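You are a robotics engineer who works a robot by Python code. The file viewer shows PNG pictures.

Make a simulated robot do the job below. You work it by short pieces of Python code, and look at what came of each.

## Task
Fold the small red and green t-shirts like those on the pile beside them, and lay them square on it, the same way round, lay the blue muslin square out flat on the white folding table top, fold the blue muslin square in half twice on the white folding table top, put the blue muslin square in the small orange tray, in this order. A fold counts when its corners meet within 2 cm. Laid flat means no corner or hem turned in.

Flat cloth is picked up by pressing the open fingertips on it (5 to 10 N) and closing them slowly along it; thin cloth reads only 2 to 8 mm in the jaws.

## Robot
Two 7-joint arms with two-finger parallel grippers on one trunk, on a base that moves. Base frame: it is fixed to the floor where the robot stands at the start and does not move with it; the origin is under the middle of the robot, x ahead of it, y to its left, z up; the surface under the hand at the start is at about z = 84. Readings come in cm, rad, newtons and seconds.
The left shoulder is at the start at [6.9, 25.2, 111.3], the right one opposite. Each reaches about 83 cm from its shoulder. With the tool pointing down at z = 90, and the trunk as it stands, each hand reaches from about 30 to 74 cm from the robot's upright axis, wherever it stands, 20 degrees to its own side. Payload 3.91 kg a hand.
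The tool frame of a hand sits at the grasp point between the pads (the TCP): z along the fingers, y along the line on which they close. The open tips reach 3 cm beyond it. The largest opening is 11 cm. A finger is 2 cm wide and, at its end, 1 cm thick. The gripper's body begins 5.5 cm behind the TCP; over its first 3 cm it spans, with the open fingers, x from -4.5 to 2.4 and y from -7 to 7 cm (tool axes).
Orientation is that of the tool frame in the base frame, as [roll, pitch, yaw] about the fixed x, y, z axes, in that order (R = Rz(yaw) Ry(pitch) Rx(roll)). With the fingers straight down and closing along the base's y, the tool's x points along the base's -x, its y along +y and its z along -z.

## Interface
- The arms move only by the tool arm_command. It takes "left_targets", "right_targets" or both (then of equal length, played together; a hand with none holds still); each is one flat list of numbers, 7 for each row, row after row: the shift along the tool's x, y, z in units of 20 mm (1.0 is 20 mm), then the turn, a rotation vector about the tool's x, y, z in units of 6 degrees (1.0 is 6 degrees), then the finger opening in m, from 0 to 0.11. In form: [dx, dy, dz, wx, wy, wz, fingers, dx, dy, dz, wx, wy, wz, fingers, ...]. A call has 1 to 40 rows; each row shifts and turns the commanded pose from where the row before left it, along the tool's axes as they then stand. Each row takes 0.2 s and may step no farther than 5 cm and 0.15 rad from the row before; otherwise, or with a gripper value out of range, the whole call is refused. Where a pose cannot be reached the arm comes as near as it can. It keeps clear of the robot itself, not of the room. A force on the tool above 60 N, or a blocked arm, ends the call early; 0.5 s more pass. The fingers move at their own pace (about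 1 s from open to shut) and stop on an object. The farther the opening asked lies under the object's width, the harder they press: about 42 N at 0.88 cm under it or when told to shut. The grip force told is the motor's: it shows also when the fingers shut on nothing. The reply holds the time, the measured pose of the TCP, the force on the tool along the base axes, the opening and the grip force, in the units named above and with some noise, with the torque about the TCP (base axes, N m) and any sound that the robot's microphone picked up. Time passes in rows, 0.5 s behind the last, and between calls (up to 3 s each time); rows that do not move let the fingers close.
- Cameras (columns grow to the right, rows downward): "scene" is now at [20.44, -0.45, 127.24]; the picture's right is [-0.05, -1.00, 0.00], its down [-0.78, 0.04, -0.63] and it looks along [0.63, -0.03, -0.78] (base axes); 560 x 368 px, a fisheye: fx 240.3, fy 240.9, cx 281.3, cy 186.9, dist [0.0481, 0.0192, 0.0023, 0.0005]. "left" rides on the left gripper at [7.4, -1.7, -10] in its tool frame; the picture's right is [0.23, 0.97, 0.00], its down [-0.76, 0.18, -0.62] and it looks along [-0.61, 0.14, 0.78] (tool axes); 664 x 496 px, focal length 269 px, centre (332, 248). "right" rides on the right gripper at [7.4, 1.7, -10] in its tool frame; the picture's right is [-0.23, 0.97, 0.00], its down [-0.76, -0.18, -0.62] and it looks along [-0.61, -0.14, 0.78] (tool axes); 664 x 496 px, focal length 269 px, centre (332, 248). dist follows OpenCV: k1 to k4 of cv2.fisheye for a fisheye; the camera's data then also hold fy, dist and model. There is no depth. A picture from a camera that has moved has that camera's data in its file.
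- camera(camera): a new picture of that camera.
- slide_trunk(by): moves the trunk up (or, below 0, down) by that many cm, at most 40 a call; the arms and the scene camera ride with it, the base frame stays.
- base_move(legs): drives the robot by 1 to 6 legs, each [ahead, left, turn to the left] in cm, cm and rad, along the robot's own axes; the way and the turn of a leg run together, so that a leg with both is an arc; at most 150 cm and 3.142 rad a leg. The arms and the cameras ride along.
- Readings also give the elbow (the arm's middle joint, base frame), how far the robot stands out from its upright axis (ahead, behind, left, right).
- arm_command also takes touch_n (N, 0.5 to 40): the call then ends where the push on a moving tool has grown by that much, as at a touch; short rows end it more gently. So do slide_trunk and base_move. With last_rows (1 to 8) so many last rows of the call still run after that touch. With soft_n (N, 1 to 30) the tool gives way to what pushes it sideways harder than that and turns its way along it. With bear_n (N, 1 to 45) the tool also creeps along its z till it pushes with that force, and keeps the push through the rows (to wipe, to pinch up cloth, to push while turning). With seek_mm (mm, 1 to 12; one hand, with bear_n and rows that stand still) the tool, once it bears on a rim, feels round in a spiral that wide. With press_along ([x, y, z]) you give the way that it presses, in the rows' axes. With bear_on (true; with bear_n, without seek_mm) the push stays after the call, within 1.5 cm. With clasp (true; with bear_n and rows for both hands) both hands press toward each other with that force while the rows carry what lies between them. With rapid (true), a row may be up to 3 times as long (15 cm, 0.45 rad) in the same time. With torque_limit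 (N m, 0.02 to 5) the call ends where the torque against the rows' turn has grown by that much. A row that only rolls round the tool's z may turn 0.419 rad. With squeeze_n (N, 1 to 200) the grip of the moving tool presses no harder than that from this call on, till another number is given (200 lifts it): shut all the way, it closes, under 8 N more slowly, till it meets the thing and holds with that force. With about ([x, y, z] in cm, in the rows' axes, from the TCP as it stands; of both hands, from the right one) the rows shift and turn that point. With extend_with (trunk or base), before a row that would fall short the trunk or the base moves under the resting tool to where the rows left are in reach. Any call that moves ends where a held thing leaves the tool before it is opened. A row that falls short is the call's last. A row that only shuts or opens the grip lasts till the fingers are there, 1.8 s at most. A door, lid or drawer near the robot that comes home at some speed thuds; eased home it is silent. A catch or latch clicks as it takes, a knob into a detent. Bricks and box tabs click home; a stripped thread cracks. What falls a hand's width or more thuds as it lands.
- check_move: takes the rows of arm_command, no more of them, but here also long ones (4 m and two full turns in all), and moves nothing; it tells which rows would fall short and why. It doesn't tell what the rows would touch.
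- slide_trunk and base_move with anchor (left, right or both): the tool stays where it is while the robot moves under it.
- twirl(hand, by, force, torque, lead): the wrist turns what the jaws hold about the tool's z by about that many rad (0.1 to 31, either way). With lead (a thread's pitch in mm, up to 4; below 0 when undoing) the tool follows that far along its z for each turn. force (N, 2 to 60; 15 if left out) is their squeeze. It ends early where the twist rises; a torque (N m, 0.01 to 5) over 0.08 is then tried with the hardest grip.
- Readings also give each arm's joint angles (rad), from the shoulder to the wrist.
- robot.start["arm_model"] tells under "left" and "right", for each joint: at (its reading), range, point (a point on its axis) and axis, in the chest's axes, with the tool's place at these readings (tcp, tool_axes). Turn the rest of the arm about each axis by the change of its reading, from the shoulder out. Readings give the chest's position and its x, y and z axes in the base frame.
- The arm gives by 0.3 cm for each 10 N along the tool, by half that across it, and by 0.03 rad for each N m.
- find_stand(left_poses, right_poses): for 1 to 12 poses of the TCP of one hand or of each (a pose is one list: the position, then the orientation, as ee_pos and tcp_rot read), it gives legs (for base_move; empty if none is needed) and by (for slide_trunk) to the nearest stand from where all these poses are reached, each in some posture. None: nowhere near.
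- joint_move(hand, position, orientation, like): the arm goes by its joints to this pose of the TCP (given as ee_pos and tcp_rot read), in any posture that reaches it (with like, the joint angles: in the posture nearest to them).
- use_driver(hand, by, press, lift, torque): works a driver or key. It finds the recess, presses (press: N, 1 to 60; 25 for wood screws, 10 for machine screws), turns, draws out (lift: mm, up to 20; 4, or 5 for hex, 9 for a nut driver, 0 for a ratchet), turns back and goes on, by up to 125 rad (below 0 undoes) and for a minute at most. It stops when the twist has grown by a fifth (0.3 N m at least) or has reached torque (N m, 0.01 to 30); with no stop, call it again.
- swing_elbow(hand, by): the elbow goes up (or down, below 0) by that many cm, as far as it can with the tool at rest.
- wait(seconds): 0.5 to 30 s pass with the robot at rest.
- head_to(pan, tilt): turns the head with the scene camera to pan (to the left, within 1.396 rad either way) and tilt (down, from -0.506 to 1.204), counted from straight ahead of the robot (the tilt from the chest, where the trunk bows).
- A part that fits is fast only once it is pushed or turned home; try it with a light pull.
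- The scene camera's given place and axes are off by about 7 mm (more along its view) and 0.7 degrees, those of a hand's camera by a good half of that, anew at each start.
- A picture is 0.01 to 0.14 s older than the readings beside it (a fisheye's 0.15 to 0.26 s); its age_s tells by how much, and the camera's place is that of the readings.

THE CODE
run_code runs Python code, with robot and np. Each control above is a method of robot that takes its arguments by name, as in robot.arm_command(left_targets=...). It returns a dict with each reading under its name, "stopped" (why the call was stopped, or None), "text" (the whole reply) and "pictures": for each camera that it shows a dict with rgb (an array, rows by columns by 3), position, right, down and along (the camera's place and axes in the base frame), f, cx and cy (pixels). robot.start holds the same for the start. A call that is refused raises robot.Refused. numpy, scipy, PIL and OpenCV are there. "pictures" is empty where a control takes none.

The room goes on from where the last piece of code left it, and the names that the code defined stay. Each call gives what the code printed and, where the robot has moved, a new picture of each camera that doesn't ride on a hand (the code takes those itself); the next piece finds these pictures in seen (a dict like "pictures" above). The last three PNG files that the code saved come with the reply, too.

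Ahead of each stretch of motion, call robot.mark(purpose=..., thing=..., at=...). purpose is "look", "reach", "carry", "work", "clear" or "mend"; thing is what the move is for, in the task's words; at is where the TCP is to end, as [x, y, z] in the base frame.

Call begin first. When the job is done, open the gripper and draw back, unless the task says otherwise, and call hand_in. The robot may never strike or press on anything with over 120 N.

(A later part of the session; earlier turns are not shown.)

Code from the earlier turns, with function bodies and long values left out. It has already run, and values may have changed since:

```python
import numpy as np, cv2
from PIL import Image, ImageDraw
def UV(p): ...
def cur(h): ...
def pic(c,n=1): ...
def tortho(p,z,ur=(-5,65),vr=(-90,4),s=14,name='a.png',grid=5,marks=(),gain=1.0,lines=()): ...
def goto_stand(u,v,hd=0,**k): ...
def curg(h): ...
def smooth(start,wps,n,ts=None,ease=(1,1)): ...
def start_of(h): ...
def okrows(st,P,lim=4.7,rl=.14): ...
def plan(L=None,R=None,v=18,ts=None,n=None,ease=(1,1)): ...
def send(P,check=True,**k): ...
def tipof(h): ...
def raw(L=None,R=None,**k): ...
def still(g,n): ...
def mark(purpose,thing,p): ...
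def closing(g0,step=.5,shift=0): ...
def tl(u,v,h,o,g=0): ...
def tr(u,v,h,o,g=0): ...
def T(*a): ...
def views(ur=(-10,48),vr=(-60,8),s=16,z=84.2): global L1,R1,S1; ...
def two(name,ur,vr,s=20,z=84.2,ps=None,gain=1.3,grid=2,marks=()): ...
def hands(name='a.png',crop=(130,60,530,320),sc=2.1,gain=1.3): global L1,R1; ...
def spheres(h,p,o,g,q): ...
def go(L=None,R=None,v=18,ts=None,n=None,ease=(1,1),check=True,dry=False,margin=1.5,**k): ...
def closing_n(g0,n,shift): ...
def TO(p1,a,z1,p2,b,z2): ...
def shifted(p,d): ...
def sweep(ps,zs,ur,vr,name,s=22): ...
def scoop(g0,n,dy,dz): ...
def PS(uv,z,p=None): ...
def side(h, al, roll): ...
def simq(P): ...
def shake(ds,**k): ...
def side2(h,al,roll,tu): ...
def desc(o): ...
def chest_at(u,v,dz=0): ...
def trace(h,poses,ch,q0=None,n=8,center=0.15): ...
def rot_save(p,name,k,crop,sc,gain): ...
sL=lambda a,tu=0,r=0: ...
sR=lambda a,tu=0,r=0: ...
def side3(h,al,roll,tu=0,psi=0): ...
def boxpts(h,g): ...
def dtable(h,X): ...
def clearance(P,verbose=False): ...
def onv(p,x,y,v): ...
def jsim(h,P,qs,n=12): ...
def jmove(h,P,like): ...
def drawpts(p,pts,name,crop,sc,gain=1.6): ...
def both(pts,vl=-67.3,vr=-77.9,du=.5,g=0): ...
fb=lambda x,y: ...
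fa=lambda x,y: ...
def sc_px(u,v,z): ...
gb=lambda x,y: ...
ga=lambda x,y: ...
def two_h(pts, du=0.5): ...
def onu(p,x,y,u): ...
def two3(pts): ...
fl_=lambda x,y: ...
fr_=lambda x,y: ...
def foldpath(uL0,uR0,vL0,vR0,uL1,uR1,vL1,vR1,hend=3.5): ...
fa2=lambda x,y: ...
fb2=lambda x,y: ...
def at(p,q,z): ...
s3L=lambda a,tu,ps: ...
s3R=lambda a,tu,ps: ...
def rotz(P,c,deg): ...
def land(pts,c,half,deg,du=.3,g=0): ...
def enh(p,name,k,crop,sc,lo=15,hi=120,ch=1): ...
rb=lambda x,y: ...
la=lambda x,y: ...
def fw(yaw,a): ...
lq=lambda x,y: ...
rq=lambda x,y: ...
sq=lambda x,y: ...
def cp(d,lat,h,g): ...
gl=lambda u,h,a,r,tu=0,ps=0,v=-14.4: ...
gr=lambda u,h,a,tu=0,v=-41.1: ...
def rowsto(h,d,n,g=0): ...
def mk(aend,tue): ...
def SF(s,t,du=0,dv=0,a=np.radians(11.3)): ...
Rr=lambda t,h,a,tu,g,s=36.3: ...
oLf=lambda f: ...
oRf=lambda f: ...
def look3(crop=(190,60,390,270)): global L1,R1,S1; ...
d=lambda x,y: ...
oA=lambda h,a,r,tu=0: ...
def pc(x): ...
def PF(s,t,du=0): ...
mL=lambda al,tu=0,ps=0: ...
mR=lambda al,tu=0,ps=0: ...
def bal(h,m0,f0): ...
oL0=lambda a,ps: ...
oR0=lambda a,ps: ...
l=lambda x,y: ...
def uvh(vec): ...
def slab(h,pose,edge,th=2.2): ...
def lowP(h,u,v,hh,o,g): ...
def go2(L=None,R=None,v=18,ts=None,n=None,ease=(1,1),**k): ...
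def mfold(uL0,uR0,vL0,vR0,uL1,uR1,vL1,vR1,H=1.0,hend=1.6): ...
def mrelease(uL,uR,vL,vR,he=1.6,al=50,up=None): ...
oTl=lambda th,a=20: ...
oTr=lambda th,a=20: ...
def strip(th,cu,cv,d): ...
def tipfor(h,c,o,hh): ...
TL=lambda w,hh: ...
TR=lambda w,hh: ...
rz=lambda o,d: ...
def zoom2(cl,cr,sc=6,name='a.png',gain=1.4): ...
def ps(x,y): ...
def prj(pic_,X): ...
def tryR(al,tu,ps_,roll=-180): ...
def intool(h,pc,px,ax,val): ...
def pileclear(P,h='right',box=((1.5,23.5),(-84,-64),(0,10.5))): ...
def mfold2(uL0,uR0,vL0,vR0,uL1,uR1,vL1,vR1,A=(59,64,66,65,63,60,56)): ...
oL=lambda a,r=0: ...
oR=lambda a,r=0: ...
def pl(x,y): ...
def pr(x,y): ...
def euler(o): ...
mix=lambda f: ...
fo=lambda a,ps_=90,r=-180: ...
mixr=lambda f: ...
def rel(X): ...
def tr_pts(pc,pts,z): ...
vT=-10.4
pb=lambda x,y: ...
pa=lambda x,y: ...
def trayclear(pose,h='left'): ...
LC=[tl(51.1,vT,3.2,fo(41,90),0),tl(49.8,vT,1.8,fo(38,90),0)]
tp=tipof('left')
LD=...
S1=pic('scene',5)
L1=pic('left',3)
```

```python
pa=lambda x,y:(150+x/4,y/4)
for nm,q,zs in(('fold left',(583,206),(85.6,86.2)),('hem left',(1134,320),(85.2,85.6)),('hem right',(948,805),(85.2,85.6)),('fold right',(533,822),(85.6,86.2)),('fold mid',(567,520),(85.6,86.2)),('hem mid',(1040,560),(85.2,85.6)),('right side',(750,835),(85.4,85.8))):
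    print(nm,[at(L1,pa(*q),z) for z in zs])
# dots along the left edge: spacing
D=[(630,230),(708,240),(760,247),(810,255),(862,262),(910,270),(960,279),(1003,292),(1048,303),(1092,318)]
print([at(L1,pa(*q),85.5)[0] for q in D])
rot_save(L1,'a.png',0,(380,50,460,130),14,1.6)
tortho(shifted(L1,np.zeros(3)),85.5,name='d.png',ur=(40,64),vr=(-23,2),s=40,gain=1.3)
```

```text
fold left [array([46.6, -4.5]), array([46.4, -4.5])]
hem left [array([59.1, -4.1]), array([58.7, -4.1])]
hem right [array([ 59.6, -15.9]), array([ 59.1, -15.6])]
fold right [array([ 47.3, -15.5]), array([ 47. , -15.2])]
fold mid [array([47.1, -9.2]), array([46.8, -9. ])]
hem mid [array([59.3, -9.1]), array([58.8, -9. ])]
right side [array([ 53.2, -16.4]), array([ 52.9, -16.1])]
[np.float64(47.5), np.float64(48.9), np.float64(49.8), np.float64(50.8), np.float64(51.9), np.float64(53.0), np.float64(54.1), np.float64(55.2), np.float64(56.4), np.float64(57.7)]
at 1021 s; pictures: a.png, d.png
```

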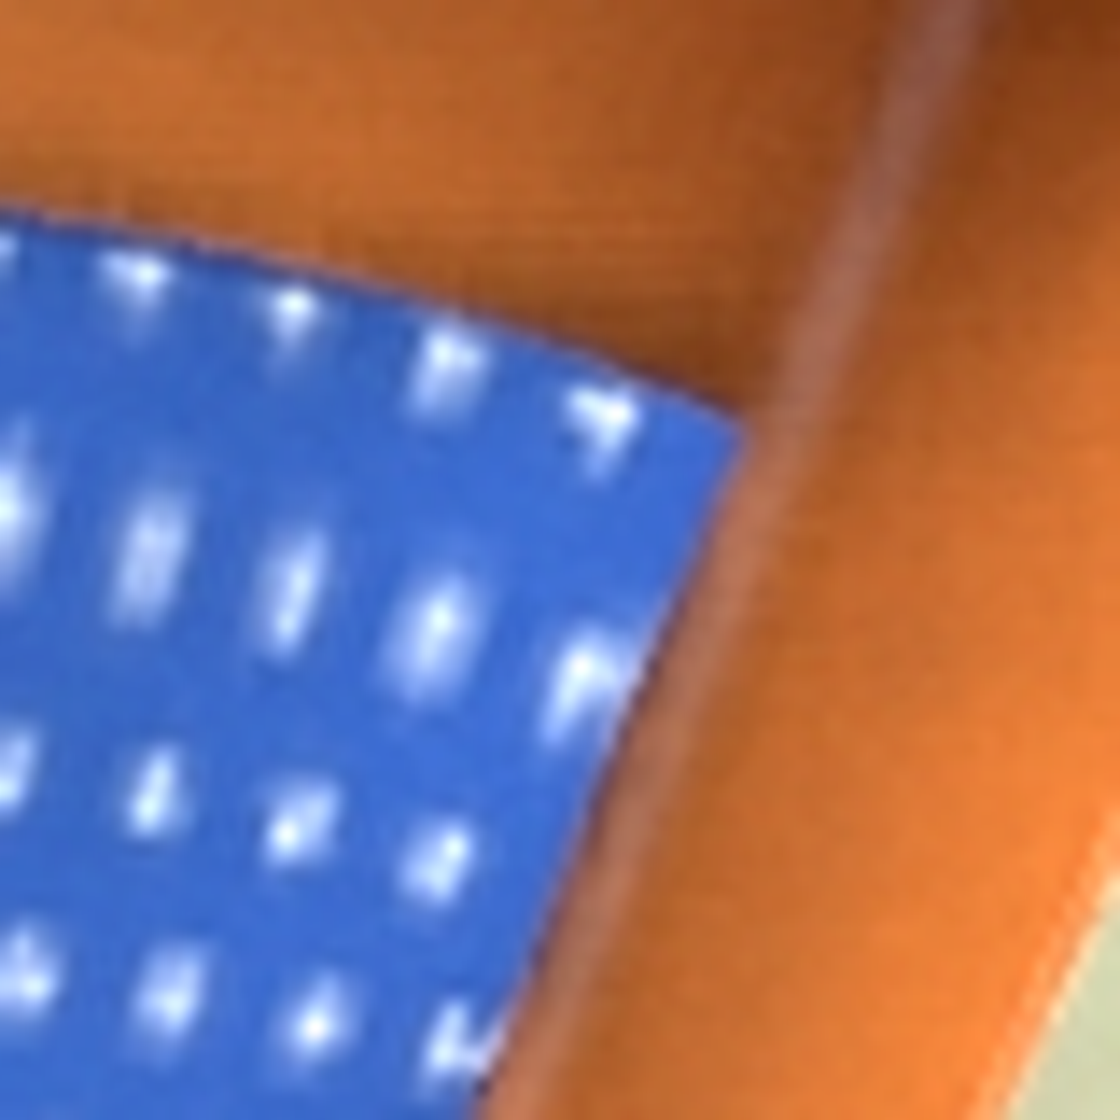

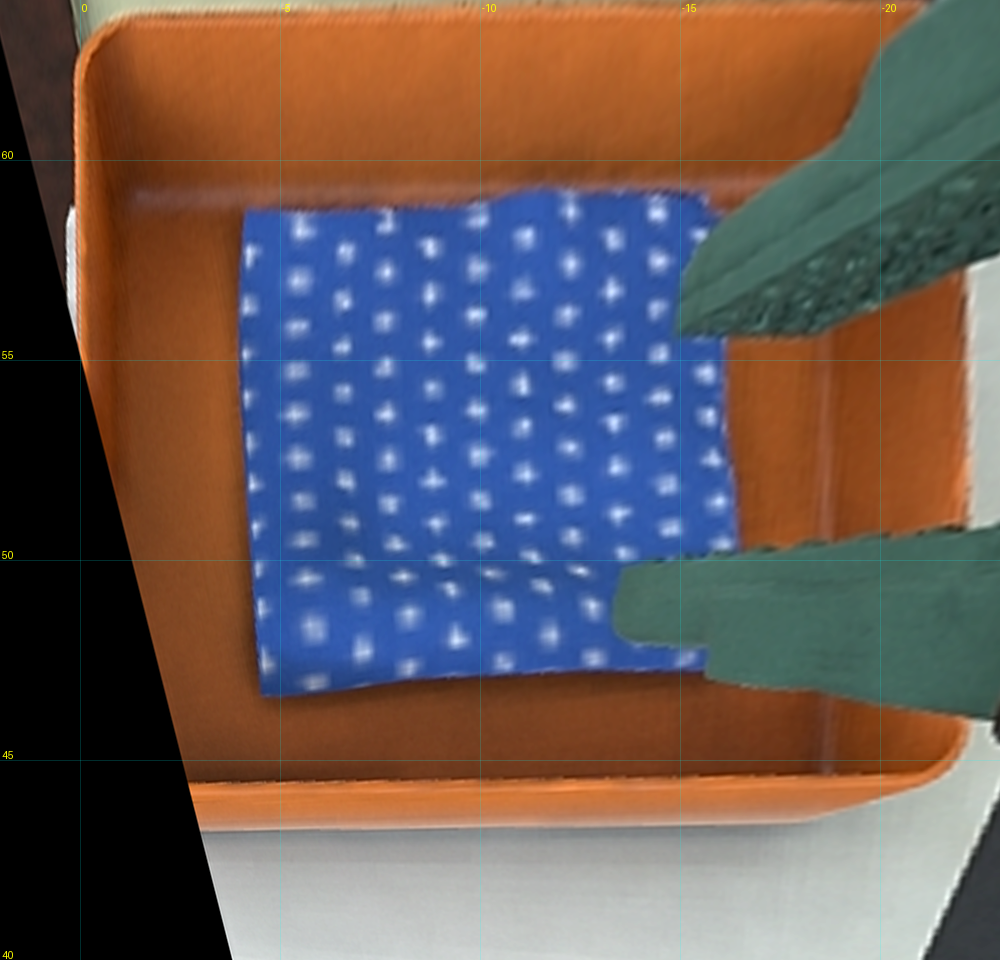

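```python
Lw=[tl(40,-10,14.5,fo(30,90),5),tl(24,-8,20,fo(28,90),8)]
pR,oRn=cur('right')
Rw=[(pR+np.array([0,0,1.5]),oRn,6),(pR+np.array([0,0,3.0]),oRn,8)]
mark('clear','hands clear of the work',Lw[-1])
go(L=Lw,R=Rw,v=18,margin=1)
goto_stand(-44,-31.9)
S1=pic('scene',6);L1=pic('left',2);R1=pic('right',2)
Image.fromarray(np.hstack([L1['rgb'],R1['rgb']])).resize((1660,620),Image.LANCZOS).save('a.png')
rot_save(S1,'b.png',0,(140,60,500,250),4.5,1.15)
```

```text
fingers to table min 8.81 end [17.75 18.03]
clear min 34.9 at row 10/10, end 34.9; body over table 14.2
t=1023.7 stop=None
 l pos [ 52.78  32.18 107.08] uv [22.59 -8.01] F [-0.1 -1.  -0.9] open 8.07 grip 0 elbow [ 25.02  56.09 123.31]
 r pos [ 41.92 -13.69 106.5 ] uv [  8.5 -53. ] F [ 0.3 -0.6 -0.1] open 8.10 grip 0 elbow [ 25.71 -48.9  118.11]
 base [2.11, 4.65, 0.069] chest [7.23, 5.22, 112.32]
 rows 10
t=1025.6 stop=None
 l pos [ 38.97  31.29 107.  ] uv [ 8.75 -7.92] F [ 0.  -0.8 -1. ] open 8.07 grip 0 elbow [ 11.1   55.01 123.3 ]
 r pos [ 28.32 -14.68 106.45] uv [ -5.14 -53.02] F [ 0.2 -0.8  0.1] open 8.10 grip 0 elbow [ 12.09 -50.   118.08]
 base [-11.67, 3.98, 0.074] chest [-6.45, 4.14, 112.34]
stand [-43.7  -31.57] 0.1698876839680912
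at 1026 s; pictures: scene, a.png, b.png
```

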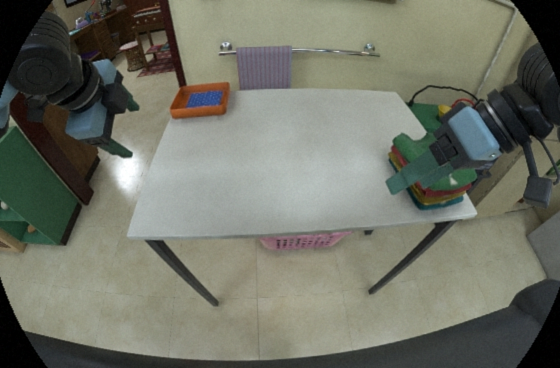

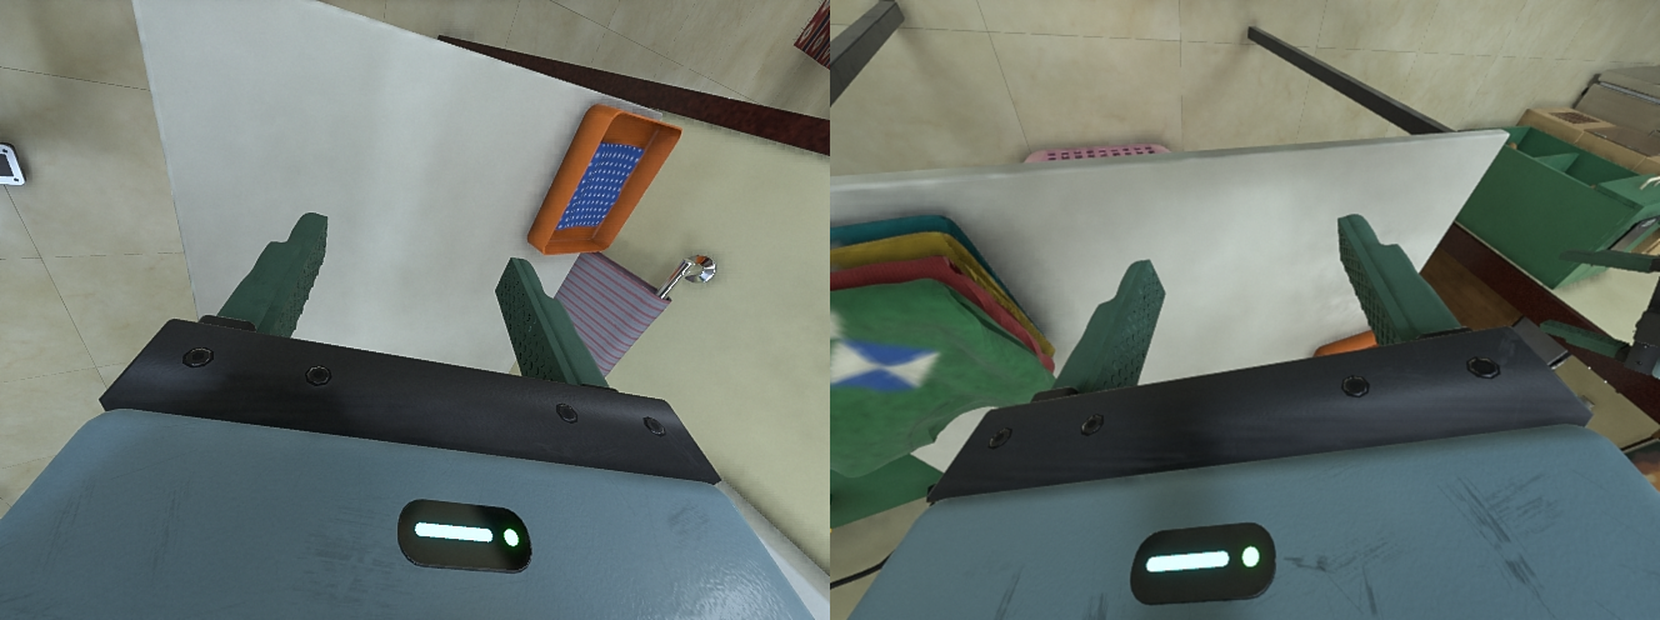

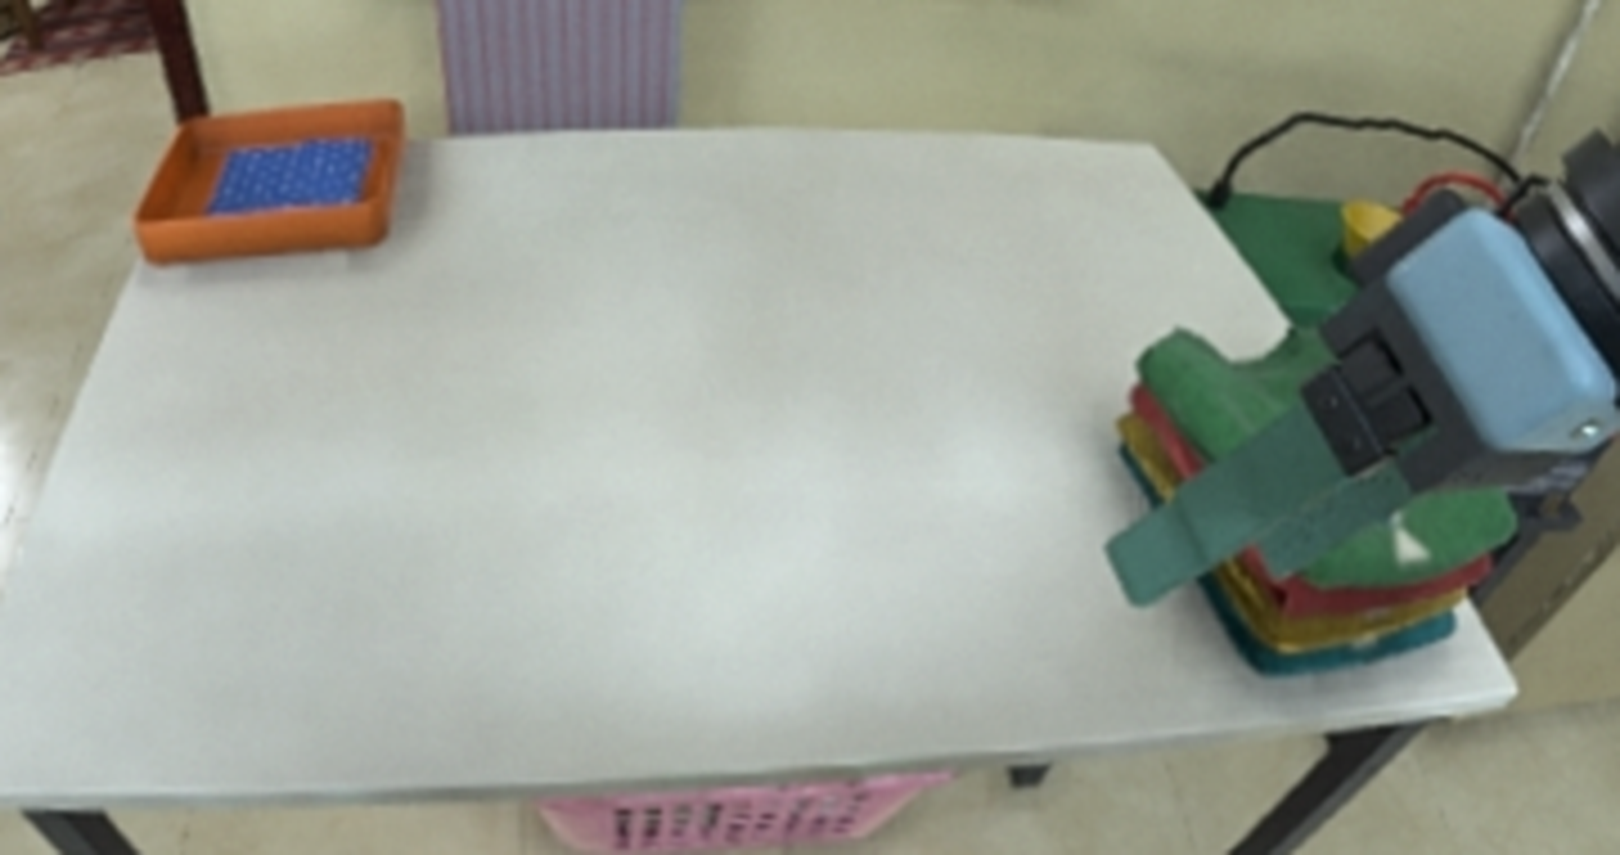

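Request:
hand_in()

```text
Handed in.
```

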